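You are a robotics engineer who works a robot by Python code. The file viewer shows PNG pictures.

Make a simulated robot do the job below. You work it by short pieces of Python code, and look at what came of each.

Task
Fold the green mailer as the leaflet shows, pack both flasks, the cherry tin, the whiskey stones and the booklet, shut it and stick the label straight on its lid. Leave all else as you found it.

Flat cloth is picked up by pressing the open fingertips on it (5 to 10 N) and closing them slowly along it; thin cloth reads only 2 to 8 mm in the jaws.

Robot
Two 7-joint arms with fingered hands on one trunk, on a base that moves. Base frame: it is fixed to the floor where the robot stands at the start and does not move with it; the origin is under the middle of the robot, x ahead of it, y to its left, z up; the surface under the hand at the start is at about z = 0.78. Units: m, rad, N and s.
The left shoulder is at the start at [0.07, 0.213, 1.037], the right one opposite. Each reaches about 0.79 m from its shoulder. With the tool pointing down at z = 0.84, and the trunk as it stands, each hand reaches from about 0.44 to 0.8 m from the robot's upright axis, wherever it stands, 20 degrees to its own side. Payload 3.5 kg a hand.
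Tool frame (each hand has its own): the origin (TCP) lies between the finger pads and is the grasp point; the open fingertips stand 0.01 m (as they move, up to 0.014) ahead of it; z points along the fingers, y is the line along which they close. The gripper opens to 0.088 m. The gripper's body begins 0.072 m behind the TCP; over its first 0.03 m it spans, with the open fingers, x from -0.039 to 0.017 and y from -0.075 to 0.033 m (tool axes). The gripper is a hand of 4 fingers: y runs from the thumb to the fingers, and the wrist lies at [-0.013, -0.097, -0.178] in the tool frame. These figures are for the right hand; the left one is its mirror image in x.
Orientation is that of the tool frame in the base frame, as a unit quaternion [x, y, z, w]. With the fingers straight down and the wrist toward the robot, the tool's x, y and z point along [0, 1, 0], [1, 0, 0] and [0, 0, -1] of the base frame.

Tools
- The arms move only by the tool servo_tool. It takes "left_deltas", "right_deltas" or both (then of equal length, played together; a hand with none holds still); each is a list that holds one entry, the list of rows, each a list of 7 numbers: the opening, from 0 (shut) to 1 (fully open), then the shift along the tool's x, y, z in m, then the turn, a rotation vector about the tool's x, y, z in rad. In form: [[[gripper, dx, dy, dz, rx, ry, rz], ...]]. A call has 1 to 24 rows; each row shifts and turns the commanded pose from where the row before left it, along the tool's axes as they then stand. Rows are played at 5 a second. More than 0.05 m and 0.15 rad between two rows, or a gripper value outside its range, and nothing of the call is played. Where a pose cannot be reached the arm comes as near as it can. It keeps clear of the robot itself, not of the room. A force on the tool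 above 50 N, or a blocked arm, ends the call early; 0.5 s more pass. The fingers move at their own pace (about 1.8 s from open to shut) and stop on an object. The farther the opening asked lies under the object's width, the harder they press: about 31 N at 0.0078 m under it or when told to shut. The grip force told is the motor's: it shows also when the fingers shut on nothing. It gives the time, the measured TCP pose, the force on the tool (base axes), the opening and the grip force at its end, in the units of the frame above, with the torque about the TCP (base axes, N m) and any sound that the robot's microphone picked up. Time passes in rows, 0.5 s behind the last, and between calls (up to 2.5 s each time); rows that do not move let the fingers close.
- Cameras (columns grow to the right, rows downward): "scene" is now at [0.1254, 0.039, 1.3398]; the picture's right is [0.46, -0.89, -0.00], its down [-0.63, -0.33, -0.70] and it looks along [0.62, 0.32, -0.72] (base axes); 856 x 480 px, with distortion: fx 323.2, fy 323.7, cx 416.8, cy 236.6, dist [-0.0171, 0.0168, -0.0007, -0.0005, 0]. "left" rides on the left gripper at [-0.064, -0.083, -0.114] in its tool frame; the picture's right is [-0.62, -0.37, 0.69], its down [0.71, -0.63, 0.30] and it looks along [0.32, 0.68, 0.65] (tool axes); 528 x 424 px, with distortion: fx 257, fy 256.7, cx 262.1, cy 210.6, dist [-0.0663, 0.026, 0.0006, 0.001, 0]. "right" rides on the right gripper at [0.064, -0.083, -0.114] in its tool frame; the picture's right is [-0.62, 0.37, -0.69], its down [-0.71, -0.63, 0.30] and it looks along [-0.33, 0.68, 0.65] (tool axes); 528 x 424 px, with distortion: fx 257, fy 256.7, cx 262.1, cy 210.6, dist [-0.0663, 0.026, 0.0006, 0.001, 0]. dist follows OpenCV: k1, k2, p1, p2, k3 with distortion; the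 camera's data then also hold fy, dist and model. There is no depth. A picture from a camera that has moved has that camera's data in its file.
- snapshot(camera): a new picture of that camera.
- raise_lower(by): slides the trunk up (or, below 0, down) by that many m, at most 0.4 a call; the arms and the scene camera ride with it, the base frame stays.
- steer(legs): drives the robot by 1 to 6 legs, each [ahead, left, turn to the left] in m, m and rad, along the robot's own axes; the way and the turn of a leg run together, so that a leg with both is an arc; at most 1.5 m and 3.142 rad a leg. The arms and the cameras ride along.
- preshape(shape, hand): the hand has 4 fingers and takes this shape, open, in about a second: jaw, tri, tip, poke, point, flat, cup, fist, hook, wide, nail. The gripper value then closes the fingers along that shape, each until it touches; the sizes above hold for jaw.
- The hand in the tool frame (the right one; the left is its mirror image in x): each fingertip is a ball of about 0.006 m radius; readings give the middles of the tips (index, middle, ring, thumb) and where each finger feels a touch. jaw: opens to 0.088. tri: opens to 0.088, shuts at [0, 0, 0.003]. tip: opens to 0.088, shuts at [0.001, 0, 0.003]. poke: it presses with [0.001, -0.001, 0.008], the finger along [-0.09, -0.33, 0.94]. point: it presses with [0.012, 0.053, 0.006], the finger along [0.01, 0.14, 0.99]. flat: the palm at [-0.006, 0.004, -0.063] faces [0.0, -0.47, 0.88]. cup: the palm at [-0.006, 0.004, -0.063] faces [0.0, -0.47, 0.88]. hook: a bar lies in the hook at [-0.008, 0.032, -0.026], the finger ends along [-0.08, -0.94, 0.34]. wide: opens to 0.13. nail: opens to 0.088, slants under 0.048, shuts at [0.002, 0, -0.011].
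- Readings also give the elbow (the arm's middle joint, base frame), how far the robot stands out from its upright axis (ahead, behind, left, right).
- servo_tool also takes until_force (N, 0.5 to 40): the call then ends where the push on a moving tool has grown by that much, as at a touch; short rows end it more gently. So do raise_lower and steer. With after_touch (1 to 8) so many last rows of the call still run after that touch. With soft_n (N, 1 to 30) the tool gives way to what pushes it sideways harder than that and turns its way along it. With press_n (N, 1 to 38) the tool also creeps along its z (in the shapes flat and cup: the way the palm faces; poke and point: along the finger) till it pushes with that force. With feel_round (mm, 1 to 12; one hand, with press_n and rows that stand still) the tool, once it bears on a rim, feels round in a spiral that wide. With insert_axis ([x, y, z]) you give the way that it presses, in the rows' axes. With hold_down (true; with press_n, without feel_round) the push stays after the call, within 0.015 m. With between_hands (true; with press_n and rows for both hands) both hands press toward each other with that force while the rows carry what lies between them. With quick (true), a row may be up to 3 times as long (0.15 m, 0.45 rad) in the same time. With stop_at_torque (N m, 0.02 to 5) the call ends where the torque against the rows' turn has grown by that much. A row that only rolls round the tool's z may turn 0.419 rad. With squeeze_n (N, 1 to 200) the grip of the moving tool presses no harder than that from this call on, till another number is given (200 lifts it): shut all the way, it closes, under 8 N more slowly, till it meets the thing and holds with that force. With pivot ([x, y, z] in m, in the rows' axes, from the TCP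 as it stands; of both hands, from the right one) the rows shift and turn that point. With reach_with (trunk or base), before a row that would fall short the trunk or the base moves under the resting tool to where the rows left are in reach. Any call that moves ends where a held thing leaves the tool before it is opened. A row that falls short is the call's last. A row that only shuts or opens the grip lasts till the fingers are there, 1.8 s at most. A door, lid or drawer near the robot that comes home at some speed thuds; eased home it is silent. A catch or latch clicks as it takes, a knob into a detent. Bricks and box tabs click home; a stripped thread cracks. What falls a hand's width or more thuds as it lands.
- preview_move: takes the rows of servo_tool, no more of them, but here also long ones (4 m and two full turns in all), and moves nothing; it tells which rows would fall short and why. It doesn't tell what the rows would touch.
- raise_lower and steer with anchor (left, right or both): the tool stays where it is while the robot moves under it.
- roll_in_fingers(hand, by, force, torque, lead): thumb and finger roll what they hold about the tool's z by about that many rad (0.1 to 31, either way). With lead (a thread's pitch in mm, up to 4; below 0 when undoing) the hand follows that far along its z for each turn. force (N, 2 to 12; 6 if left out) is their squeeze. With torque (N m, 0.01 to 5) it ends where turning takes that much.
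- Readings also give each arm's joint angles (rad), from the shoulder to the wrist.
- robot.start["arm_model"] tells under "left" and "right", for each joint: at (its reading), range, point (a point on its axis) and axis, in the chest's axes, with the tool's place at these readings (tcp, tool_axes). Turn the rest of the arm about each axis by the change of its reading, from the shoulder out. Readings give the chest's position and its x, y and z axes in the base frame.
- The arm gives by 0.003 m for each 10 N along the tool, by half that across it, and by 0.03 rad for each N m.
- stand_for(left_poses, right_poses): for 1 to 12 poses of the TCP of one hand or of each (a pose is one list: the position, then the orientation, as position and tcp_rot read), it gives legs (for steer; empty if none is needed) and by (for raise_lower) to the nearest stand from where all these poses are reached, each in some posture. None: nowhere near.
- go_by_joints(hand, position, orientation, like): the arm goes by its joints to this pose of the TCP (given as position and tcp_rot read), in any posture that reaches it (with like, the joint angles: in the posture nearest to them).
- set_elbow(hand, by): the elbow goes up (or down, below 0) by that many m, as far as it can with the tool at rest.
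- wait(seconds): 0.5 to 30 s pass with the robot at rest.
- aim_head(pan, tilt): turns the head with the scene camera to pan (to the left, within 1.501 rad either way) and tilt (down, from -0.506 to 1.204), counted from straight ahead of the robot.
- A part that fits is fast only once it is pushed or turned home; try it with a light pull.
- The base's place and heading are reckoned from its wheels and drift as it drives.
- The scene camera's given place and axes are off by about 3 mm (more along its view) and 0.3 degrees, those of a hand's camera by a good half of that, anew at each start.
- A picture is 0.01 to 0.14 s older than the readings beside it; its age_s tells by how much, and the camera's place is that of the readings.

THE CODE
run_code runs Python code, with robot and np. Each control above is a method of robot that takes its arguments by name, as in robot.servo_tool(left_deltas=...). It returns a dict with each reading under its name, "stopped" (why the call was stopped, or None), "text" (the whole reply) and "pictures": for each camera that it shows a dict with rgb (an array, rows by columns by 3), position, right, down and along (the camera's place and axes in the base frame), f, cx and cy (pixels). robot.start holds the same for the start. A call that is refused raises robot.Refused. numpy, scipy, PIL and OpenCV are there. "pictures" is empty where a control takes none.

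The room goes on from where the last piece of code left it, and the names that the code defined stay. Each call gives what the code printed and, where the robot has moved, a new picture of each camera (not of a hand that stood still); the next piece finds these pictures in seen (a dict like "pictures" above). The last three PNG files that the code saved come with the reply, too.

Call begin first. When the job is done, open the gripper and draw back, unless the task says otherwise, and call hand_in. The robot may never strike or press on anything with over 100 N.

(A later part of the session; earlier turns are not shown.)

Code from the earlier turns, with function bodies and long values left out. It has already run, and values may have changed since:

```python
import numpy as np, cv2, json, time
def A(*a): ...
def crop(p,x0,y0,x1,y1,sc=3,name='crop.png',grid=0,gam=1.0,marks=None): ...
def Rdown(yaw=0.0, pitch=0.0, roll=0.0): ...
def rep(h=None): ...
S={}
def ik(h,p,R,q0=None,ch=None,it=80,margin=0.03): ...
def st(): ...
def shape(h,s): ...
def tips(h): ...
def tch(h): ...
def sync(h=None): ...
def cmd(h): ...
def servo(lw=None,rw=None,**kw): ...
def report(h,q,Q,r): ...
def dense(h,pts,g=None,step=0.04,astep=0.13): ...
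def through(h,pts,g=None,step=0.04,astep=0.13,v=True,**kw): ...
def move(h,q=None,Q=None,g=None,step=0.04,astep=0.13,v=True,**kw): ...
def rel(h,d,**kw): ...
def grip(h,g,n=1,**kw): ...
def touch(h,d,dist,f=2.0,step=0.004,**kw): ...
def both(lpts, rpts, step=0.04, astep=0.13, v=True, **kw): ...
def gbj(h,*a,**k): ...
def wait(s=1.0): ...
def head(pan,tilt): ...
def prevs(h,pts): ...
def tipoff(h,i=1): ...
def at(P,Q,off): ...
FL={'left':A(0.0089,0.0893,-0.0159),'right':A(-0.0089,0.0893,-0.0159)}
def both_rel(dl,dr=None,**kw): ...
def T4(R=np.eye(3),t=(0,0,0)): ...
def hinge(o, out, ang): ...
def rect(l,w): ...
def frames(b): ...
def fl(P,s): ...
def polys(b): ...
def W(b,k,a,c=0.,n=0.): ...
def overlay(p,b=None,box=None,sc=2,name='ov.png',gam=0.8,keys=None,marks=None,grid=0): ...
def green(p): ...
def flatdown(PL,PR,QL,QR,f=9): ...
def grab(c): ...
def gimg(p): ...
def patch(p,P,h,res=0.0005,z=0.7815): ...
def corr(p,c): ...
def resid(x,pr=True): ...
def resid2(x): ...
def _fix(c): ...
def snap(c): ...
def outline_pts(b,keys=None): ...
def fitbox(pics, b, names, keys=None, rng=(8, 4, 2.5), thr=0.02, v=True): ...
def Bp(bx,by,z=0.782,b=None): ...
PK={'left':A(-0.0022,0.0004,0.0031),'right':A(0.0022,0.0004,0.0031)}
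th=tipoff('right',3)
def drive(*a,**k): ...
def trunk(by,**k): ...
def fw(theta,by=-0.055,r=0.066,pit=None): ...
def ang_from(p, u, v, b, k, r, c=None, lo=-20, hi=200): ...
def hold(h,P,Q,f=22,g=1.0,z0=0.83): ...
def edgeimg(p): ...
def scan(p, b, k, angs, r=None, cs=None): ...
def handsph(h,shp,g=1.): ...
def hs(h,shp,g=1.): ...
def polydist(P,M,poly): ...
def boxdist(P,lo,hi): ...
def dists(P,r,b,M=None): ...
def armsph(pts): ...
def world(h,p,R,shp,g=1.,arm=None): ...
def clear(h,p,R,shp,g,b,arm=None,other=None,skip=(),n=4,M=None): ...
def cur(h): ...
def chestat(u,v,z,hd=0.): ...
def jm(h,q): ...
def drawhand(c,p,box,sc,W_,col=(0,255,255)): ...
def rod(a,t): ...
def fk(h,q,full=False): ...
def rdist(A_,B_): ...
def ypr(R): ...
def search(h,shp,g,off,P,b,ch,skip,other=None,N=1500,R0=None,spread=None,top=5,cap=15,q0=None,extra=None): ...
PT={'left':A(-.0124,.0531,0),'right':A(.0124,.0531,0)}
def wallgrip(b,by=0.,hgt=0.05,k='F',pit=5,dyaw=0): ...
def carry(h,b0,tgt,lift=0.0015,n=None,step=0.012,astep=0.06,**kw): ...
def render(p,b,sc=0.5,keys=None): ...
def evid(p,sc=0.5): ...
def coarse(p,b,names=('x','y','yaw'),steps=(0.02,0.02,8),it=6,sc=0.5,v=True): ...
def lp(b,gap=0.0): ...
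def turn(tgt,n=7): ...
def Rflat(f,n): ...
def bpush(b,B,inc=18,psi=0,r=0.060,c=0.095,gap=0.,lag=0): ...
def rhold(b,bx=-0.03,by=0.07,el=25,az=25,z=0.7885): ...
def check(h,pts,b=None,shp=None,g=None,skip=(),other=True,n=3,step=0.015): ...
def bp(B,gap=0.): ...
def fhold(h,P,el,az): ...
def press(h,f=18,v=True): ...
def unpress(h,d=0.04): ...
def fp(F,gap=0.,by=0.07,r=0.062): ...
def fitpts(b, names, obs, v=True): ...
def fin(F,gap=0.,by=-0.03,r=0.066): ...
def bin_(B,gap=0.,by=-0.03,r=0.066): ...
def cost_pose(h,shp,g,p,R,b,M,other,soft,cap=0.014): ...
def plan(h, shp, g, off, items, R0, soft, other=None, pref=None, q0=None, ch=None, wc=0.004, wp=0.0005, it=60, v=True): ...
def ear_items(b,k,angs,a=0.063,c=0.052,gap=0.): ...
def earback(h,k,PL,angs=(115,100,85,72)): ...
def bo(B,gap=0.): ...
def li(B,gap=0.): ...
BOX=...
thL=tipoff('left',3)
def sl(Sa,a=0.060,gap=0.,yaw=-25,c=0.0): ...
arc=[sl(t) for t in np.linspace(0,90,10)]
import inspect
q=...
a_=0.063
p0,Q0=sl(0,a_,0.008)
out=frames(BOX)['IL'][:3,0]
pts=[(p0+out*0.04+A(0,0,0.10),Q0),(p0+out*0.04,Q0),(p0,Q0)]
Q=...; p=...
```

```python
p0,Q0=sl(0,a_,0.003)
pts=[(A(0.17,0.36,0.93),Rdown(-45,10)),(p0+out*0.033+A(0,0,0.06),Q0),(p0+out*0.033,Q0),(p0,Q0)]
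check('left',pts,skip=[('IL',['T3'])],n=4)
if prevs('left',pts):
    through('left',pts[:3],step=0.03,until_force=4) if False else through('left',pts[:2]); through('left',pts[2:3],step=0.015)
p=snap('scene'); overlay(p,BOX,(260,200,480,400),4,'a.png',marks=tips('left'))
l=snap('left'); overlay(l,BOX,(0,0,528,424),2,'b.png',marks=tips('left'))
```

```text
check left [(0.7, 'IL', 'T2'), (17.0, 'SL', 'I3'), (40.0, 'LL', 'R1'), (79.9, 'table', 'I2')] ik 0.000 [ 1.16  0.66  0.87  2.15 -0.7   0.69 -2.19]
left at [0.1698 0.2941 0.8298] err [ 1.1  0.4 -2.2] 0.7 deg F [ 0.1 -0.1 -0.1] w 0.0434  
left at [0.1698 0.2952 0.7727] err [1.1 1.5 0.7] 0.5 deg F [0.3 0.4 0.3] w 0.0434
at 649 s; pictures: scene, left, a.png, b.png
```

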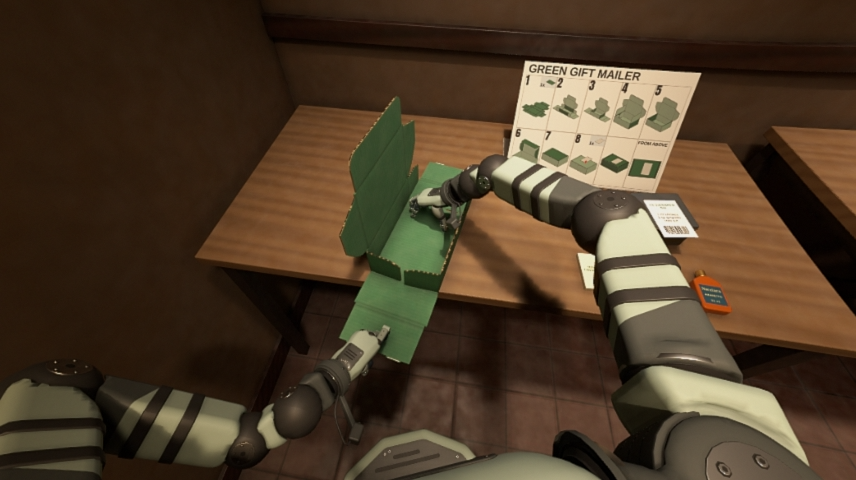

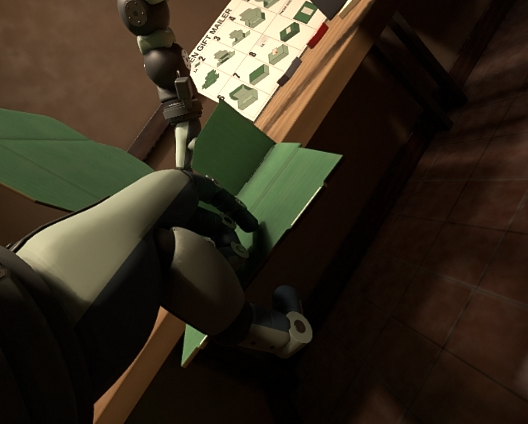

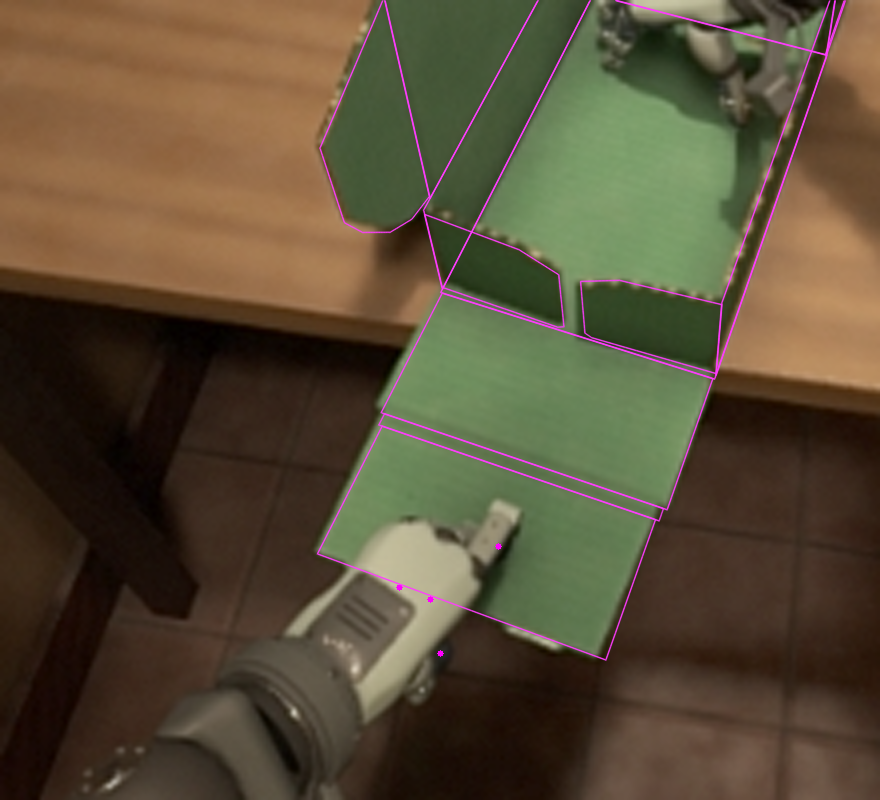

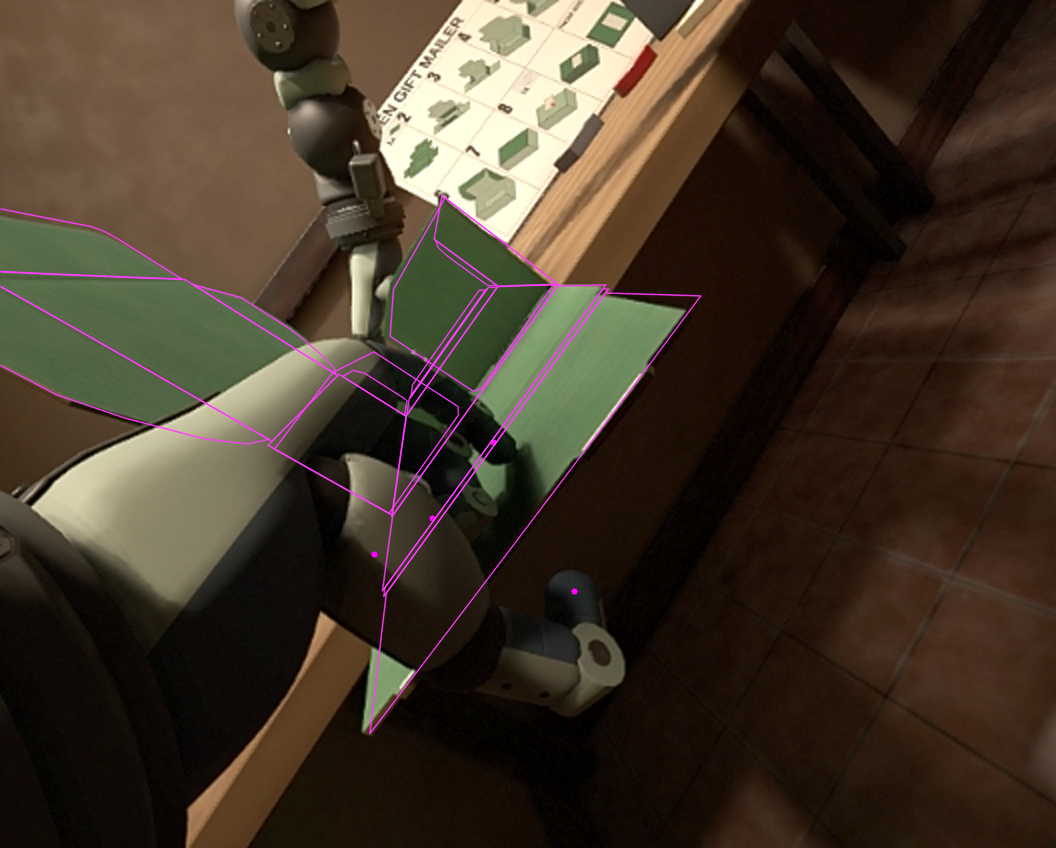

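```python
r=move('left',p0,Q0,step=0.006,until_force=3)
if not r['stopped']:
    for Sa in (5,12,25):
        through('left',[sl(Sa,0.061)],step=0.008)
bb=dict(BOX); bb['SL']=25
p=snap('scene'); overlay(p,bb,(260,200,480,400),4,'a.png',marks=tips('left'))
l=snap('left'); overlay(l,bb,(0,0,528,424),2,'b.png',marks=tips('left')); rep('right')
```

```text
left at [0.202  0.2893 0.7714] err [ 0.9  1.8 -0.6] 0.5 deg F [-0.9  0.9 -0.8] w 0.0434 T {'T': [0.1649, 0.3112, 0.7797]} 
left at [0.202 0.289 0.786] err [-1.   1.8 -1.4] 0.3 deg F [-3.   0.8  0.7] w 0.0437 T {'T': [0.1631, 0.3114, 0.795]} 
left at [0.2061 0.2884 0.8052] err [1.3 1.5 0.7] 0.5 deg F [-1.4  0.8  0.3] w 0.0426 T {'T': [0.1681, 0.3102, 0.8154]} 
left at [0.2141 0.2866 0.8341] err [ 0.5  1.4 -1.2] 0.4 deg F [-0.  -0.1 -0.2] w 0.043 T {'T': [0.1886, 0.2983, 0.8402]} 
right p [0.5053 0.2418 0.7899] q [0.1973 0.9802 0.0133 0.0066] F [ 0.5846 -0.135  14.8   ] M [-0.1049  0.0345  0.    ] w 0.0783 gf 0.6 jaw
at 655 s; pictures: scene, left, a.png, b.png
```

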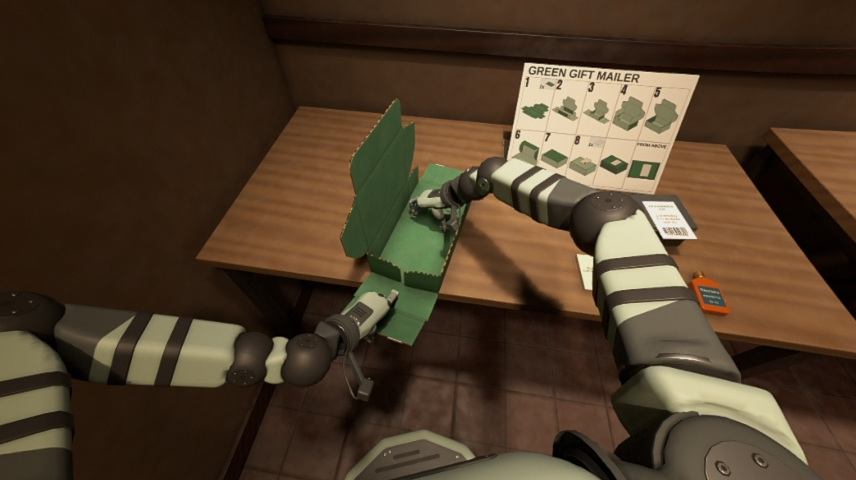

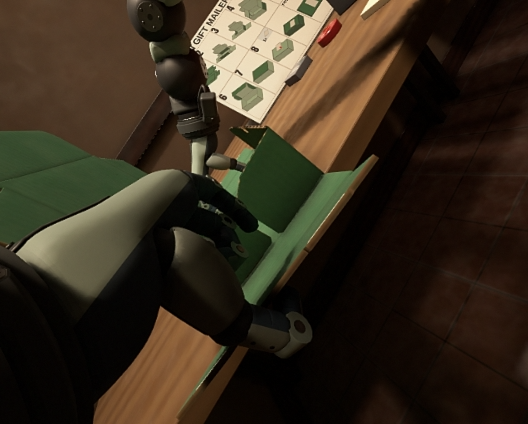

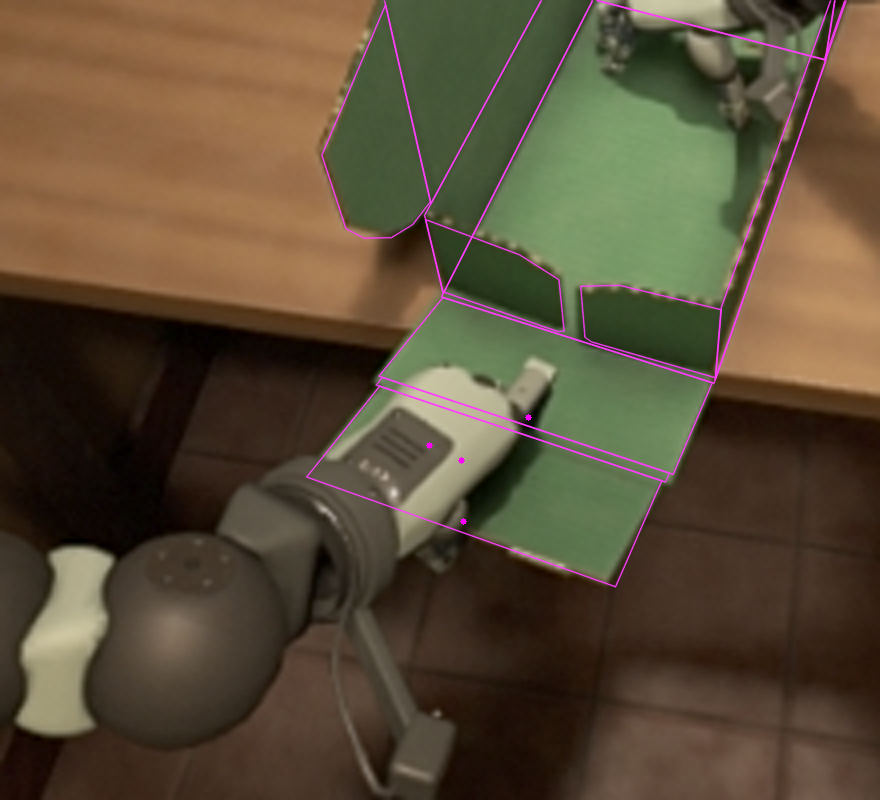

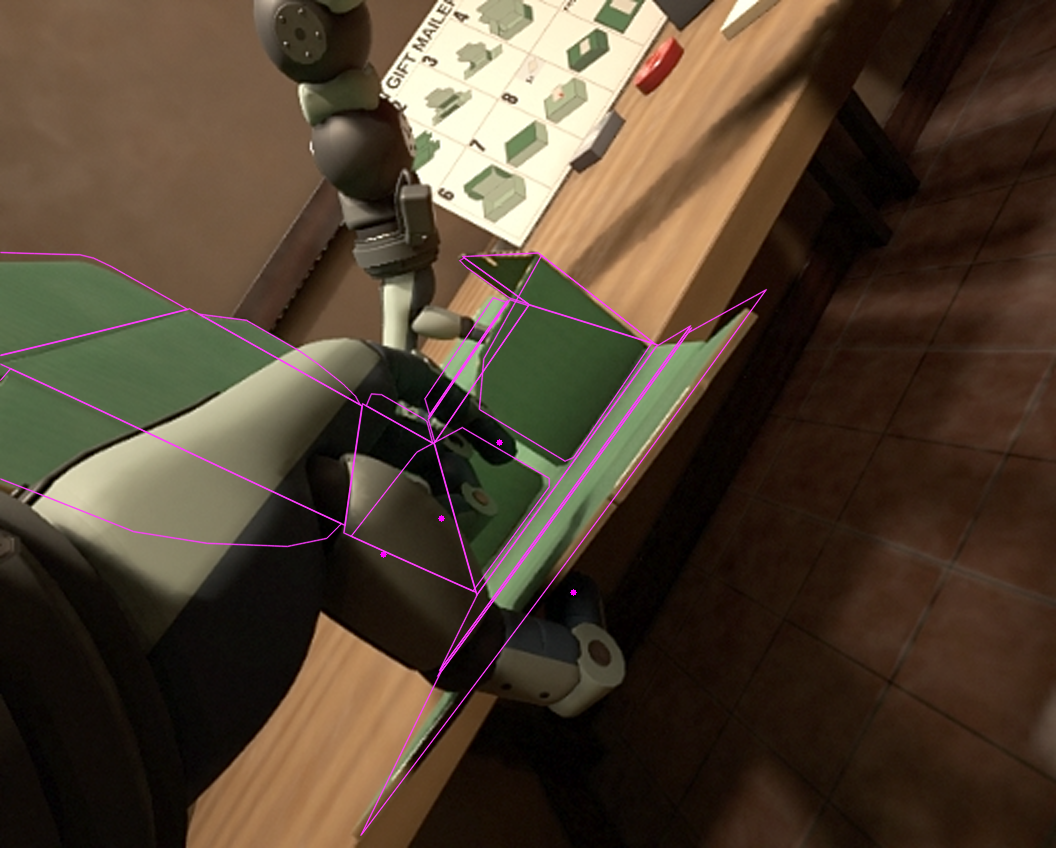

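```python
for Sa,a in ((35,0.059),(45,0.057),(55,0.055),(65,0.054)):
    through('left',[sl(Sa,a)],step=0.01)
bb=dict(BOX); bb['SL']=60; bb['PL']=6; bb['IL']=6
p=snap('scene'); l=snap('left'); bb=fitbox([p,l],bb,['SL','IL','x','y','yaw','B','F'])
overlay(p,bb,(260,130,500,370),4,'a.png',marks=tips('left'))
overlay(l,bb,(0,0,528,424),2,'b.png',marks=tips('left')); rep('right')
```

```text
left at [0.2287 0.2834 0.8551] err [ 2.   0.7 -0.9] 0.4 deg F [-1.4  0.3  0.3] w 0.0438 T {'T': [0.2049, 0.2957, 0.8606]} 
left at [0.2442 0.2801 0.873 ] err [ 1.1  0.4 -0.7] 0.2 deg F [-0.7 -0.4 -0.5] w 0.0435 T {'T': [0.2207, 0.2903, 0.8803]} 
left at [0.262  0.2761 0.8882] err [-0.1 -0.1  0.6] 0.3 deg F [-1.7 -0.4 -0.1] w 0.0435 T {'T': [0.2389, 0.2878, 0.8953]} 
left at [0.2825 0.2731 0.8974] err [-0.   0.7 -0.8] 0.5 deg F [-0.8  0.2  0.7] w 0.0435 T {'T': [0.2604, 0.284, 0.9053]} 
fit {'SL': 57.5679, 'IL': 9.3097, 'x': 0.4443, 'y': 0.2497, 'yaw': 78.9664, 'B': 89.5033, 'F': 90.9089} n 285 med px 0.64
right p [0.5053 0.2417 0.79  ] q [0.1973 0.9802 0.0135 0.0056] F [ 0.6447  0.5696 16.1   ] M [-0.1664  0.0795 -0.01  ] w 0.0784 gf 0.8 jaw
at 659 s; pictures: scene, left, a.png, b.png
```

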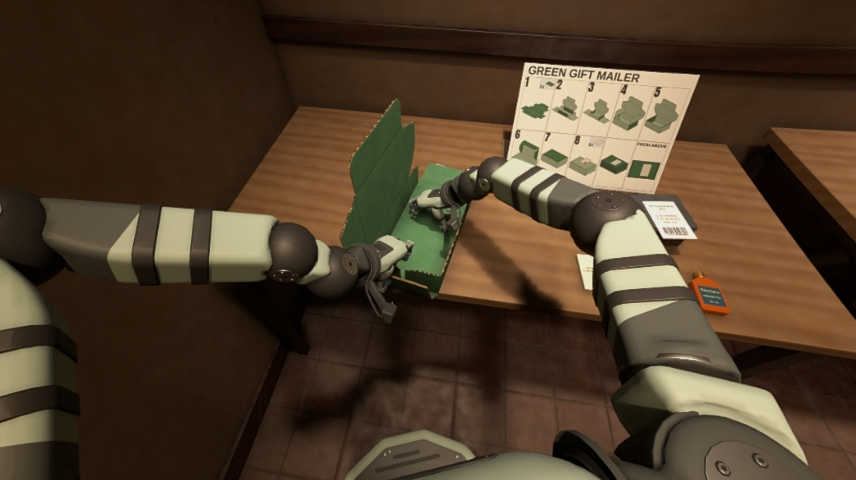

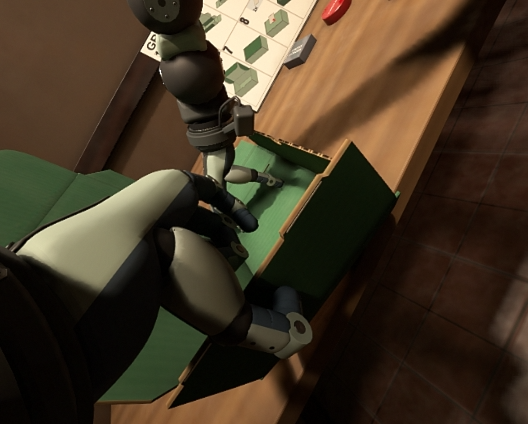

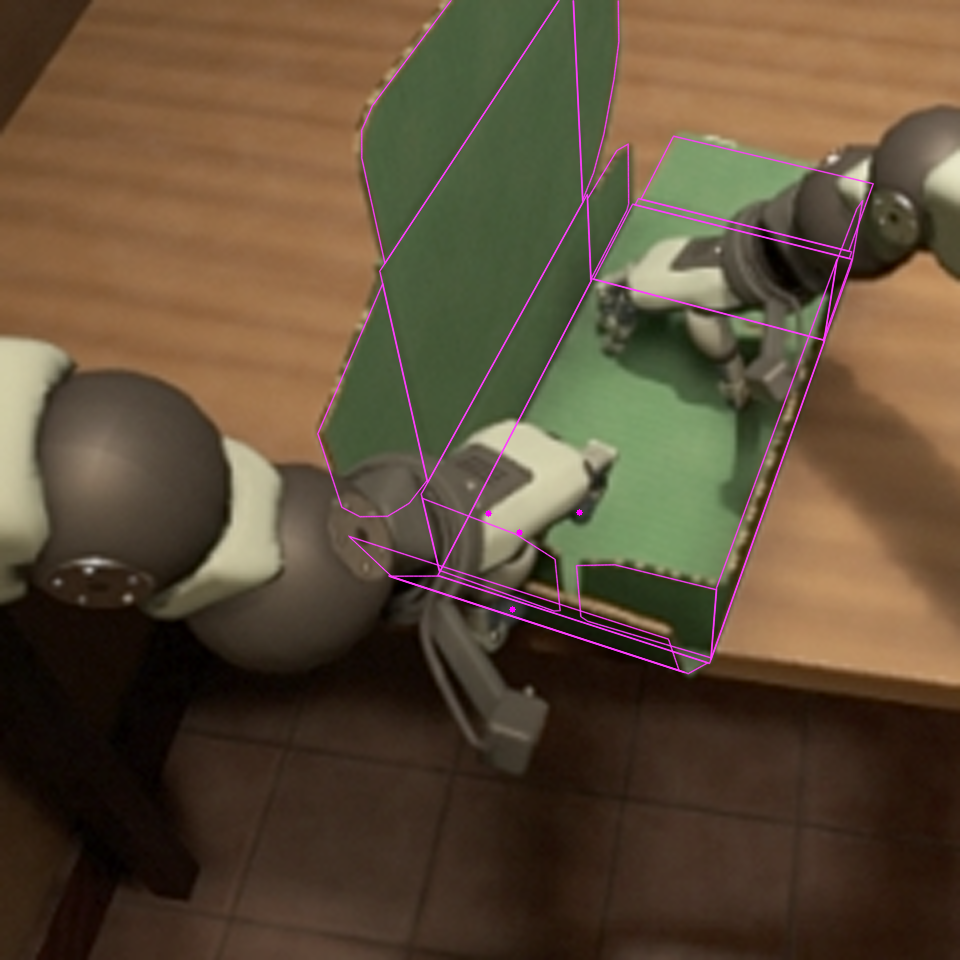

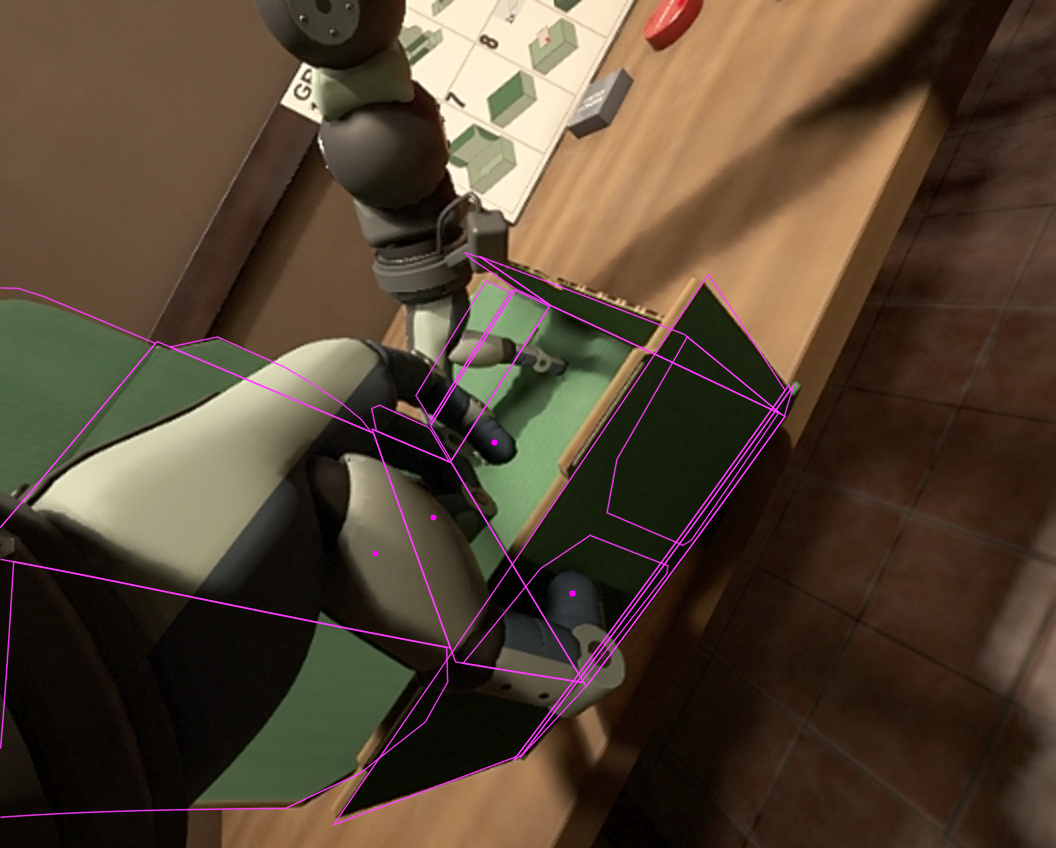

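```python
def sphi(phi,a=0.054,Sa=90,yaw=-25,pitch=0,gap=0.,c=0.):
    bb=dict(BOX); bb.update(SL=Sa,PL=phi/2,IL=phi/2); Q=Rdown(yaw,pitch); return at(W(bb,'IL',a,c,-0.0075-gap),Q,thL),Q,bb
for phi in (15,30,50,70,90,100):
    p_,Q,bb=sphi(phi); print(phi,p_,clear('left',p_,Q,'nail',0.5,bb,other=cur('right'),skip=[('IL',['T3'])]))
for Sa,a in ((75,0.054),(85,0.054),(92,0.054)):
    through('left',[sl(Sa,a)],step=0.008)
through('left',[sphi(20)[:2]],step=0.008)
bb=sphi(20)[2]
p=snap('scene'); l=snap('left'); bb=fitbox([p,l],bb,['SL','IL','x','y','yaw','B','F'])
overlay(p,bb,(260,130,500,370),4,'a.png',marks=tips('left'))
overlay(l,bb,(0,0,528,424),2,'b.png',marks=tips('left')); rep('right')
```

```text
15 [0.3538 0.2594 0.9098] [(9.7, 'IL', 'M3'), (35.8, 'LL', 'ring'), (36.9, 'L', 'ring'), (38.4, 'T', 'ring')]
30 [0.3682 0.2567 0.9061] [(7.2, 'IL', 'M2'), (32.8, 'L', 'ring'), (33.3, 'other', 'I2'), (33.5, 'LL', 'ring')]
50 [0.3851 0.2535 0.8956] [(6.0, 'IL', 'M2'), (28.2, 'T', 'wrist'), (28.8, 'other', 'I2'), (30.2, 'L', 'ring')]
70 [0.3976 0.2512 0.8801] [(10.6, 'IL', 'M2'), (21.7, 'T', 'wrist'), (26.8, 'L', 'wrist'), (27.6, 'other', 'I1')]
90 [0.4042 0.2499 0.8612] [(7.1, 'IL', 'T2'), (17.8, 'other', 'I1'), (18.9, 'T', 'wrist'), (19.8, 'L', 'wrist')]
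100 [0.4051 0.2497 0.8513] [(3.9, 'IL', 'T2'), (16.9, 'other', 'I1'), (17.5, 'L', 'wrist'), (18.4, 'LL', 'wrist')]
left at [0.3048 0.2684 0.906 ] err [ 0.5 -0.1  0.1] 0.3 deg F [-1.9  0.4  0.2] w 0.0427 T {'T': [0.2837, 0.2793, 0.9147]} 
left at [0.3269 0.2649 0.9074] err [-0.3  0.6 -2.1] 0.3 deg F [0.  0.  0.5] w 0.0437 T {'T': [0.3055, 0.2755, 0.9182]} 
left at [0.3453 0.2633 0.9087] err [ 1.5  2.  -1.3] 0.1 deg F [-1.4  0.   0. ] w 0.0432 T {'T': [0.3249, 0.2739, 0.9198]} 
left at [0.3588 0.2586 0.909 ] err [ 0.1  0.1 -0. ] 0.1 deg F [-0.6 -0.3  1.1] w 0.0442 T {'T': [0.3371, 0.2712, 0.9147]} 
fit {'SL': 91.215, 'IL': 8.9164, 'x': 0.4427, 'y': 0.2493, 'yaw': 79.0003, 'B': 89.4121, 'F': 90.2287} n 294 med px 0.65
right p [0.5053 0.2417 0.79  ] q [0.1973 0.9802 0.0135 0.0056] F [ 0.0301  1.0194 15.9   ] M [-0.1514  0.0555  0.    ] w 0.0784 gf 0.5 jaw
at 663 s; pictures: scene, left, a.png, b.png
```

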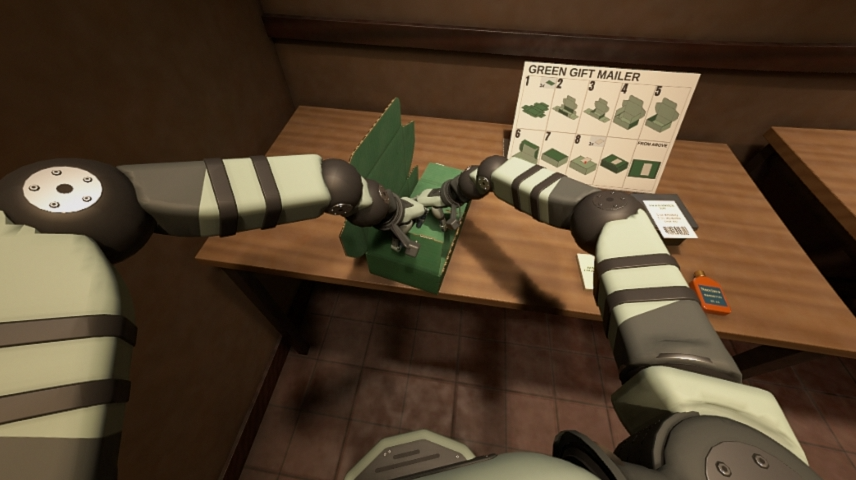

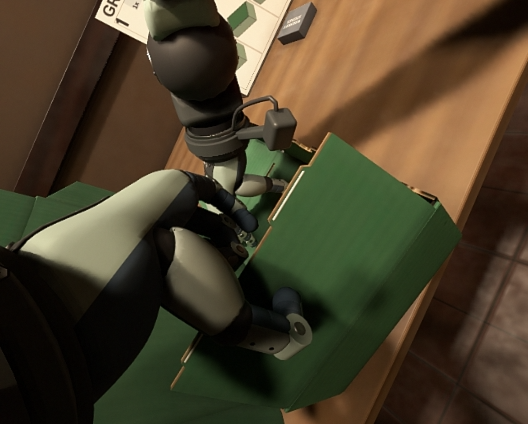

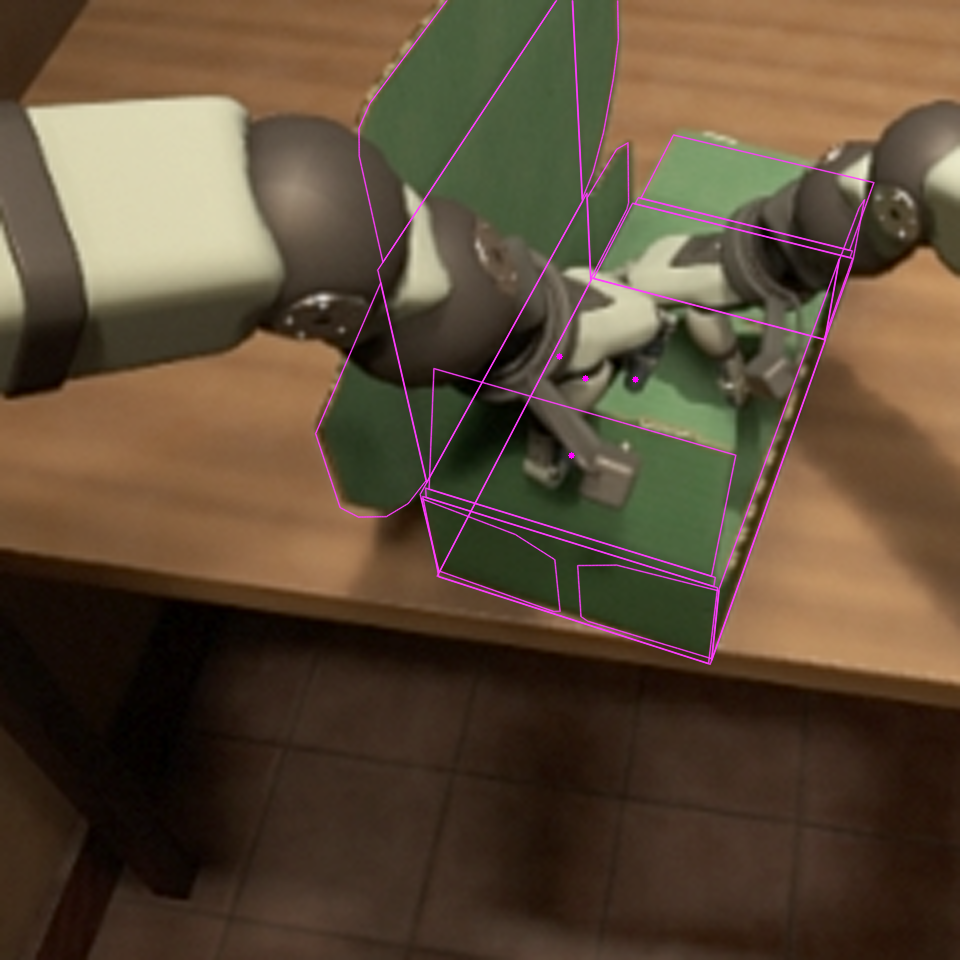

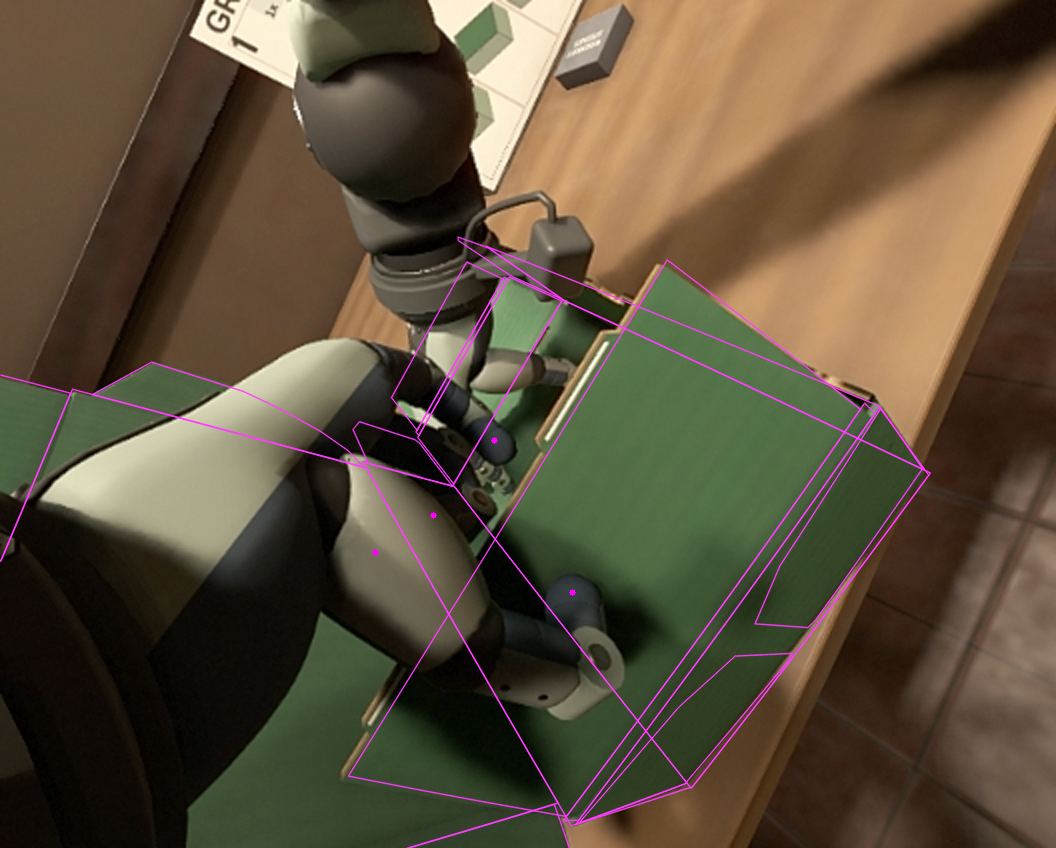

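```python
BOX.update(x=0.4435,y=0.2493,yaw=79.0,SL=90,B=89.4,F=90.3)
for phi in (35,50,65,80):
    through('left',[sphi(phi,a=0.056)[:2]],step=0.007)
bb=sphi(80)[2]
p=snap('scene'); l=snap('left'); bb=fitbox([p,l],bb,['SL','IL','x','y','yaw','B','F'])
overlay(p,bb,(260,130,500,370),4,'a.png',marks=tips('left'))
overlay(l,bb,(0,0,528,424),2,'b.png',marks=tips('left')); crop(l,200,100,528,424,3,'c.png',gam=0.7); rep('right')
```

```text
left at [0.3738 0.2584 0.9038] err [ 0.7  1.5 -1.9] 0.1 deg F [-2.5  0.1  1.4] w 0.0436 T {'T': [0.3524, 0.2724, 0.9085]} 
left at [0.385  0.2549 0.8967] err [-0.9  0.4 -0.2] 0.1 deg F [-2.3 -0.1  1.4] w 0.0429 T {'T': [0.3632, 0.2682, 0.901]} 
left at [0.3967 0.253  0.8849] err [ 0.7  0.5 -0.3] 0.2 deg F [-1.5 -0.2  0.9] w 0.0434 T {'T': [0.3747, 0.2659, 0.889]} 
left at [0.4038 0.2524 0.8711] err [ 0.9  1.2 -0.2] 0.3 deg F [-1.8  0.2  0.9] w 0.0437 T {'T': [0.3821, 0.2658, 0.8758]} 
fit {'SL': 88.6984, 'IL': 50.7539, 'x': 0.4432, 'y': 0.2477, 'yaw': 79.0765, 'B': 89.1375, 'F': 92.0892} n 236 med px 0.50
right p [0.5053 0.2416 0.79  ] q [0.1973 0.9802 0.0135 0.0056] F [ 0.8395  0.5246 16.3   ] M [-0.1859  0.084  -0.05  ] w 0.0784 gf 0.3 jaw
at 667 s; pictures: scene, left, a.png, b.png, c.png
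```

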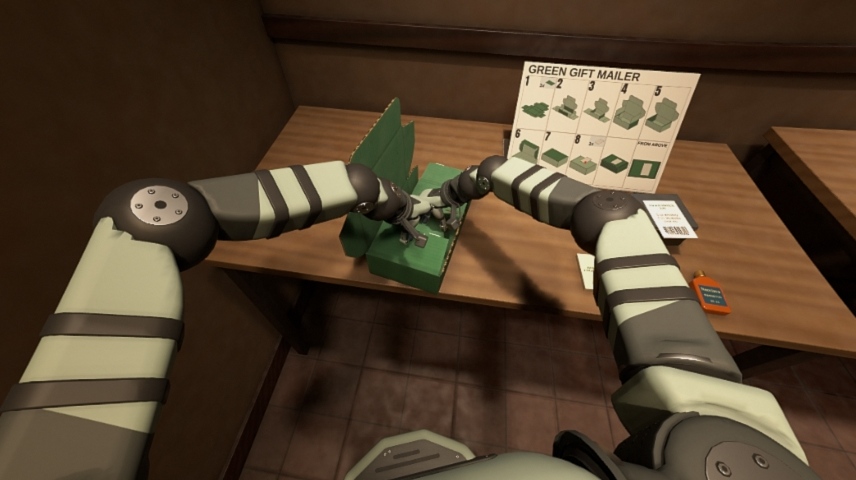

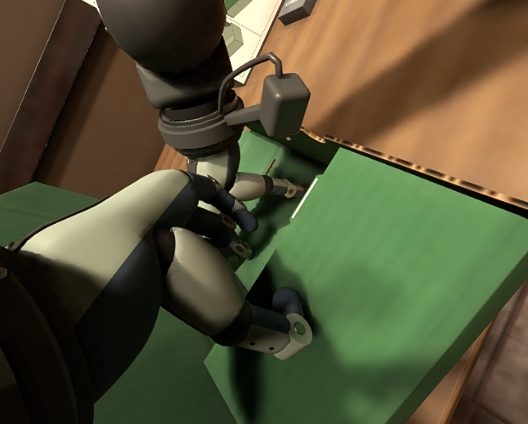

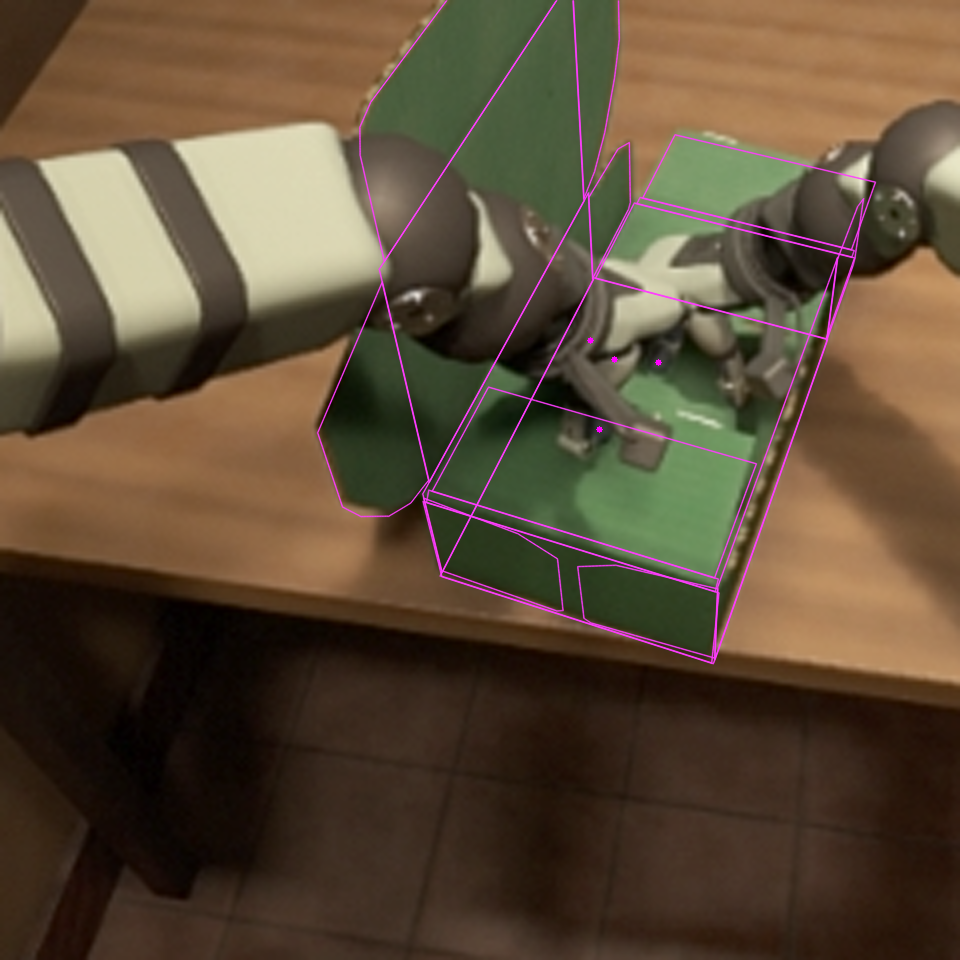

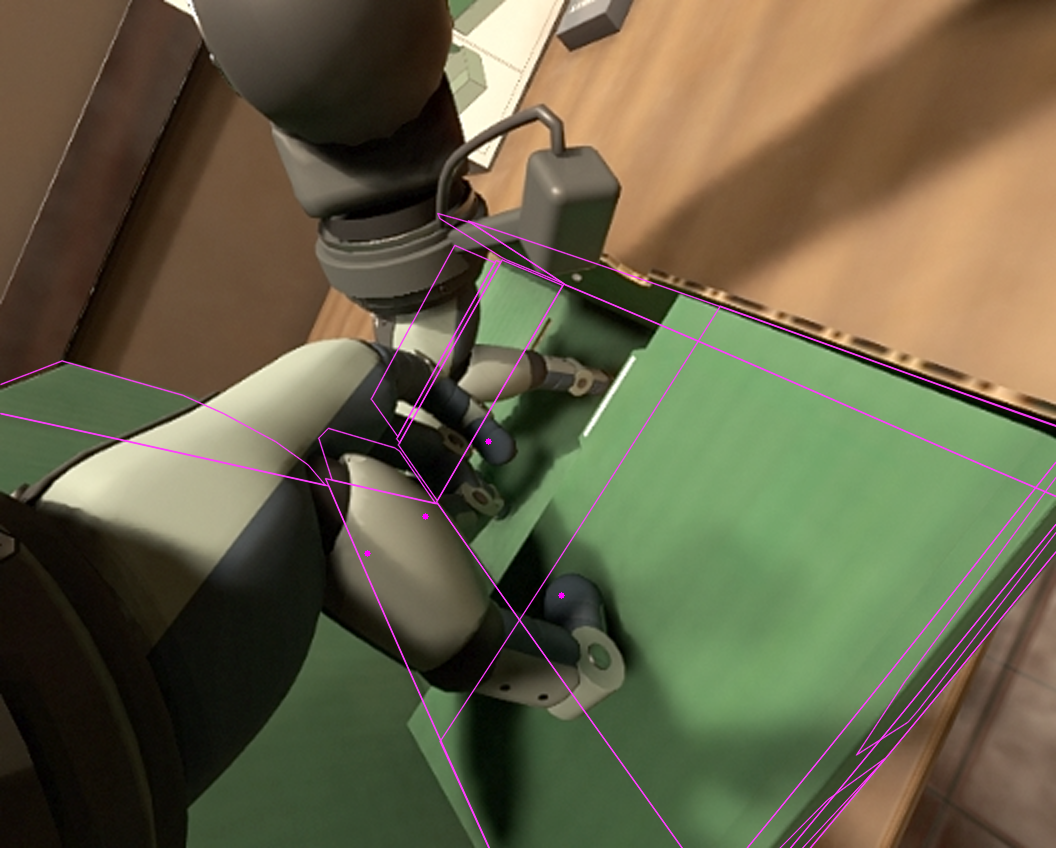

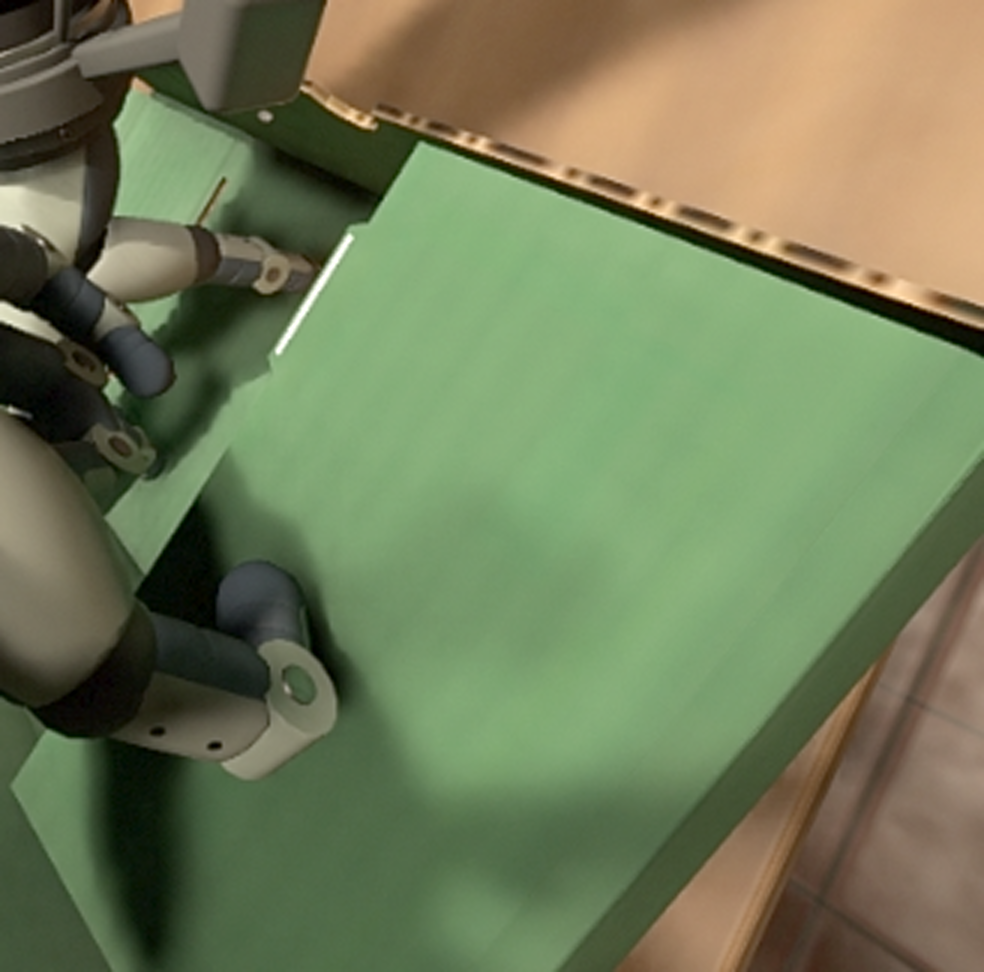

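```python
for phi in (92,102):
    through('left',[sphi(phi,a=0.057)[:2]],step=0.006)
l=snap('left'); crop(l,200,100,528,424,3,'c.png',gam=0.7)
through('left',[sphi(80,a=0.056)[:2],sphi(55,a=0.056)[:2],sphi(40,a=0.056,Sa=80)[:2]],step=0.01)
l=snap('left'); p=snap('scene')
bb=dict(BOX); bb.update(SL=66,PL=34,IL=34)
overlay(p,bb,(260,130,500,370),4,'a.png',marks=tips('left'))
overlay(l,bb,(0,0,528,424),2,'b.png',marks=tips('left'))
```

```text
left at [0.407  0.2518 0.8582] err [ 0.3  1.4 -1. ] 0.3 deg F [-0.4  0.9  1.7] w 0.0433 T {'T': [0.3868, 0.2645, 0.8623]} 
left at [0.408  0.2515 0.8484] err [ 0.8  1.2 -0.3] 0.4 deg F [-1.1  0.8  1.4] w 0.0433 T {'T': [0.3814, 0.265, 0.853]} 
left at [0.3562 0.2613 0.9065] err [ 2.   0.7 -0.2] 0.2 deg F [-0.1  0.3 -0.2] w 0.0427
at 671 s; pictures: scene, left, c.png, a.png, b.png
```

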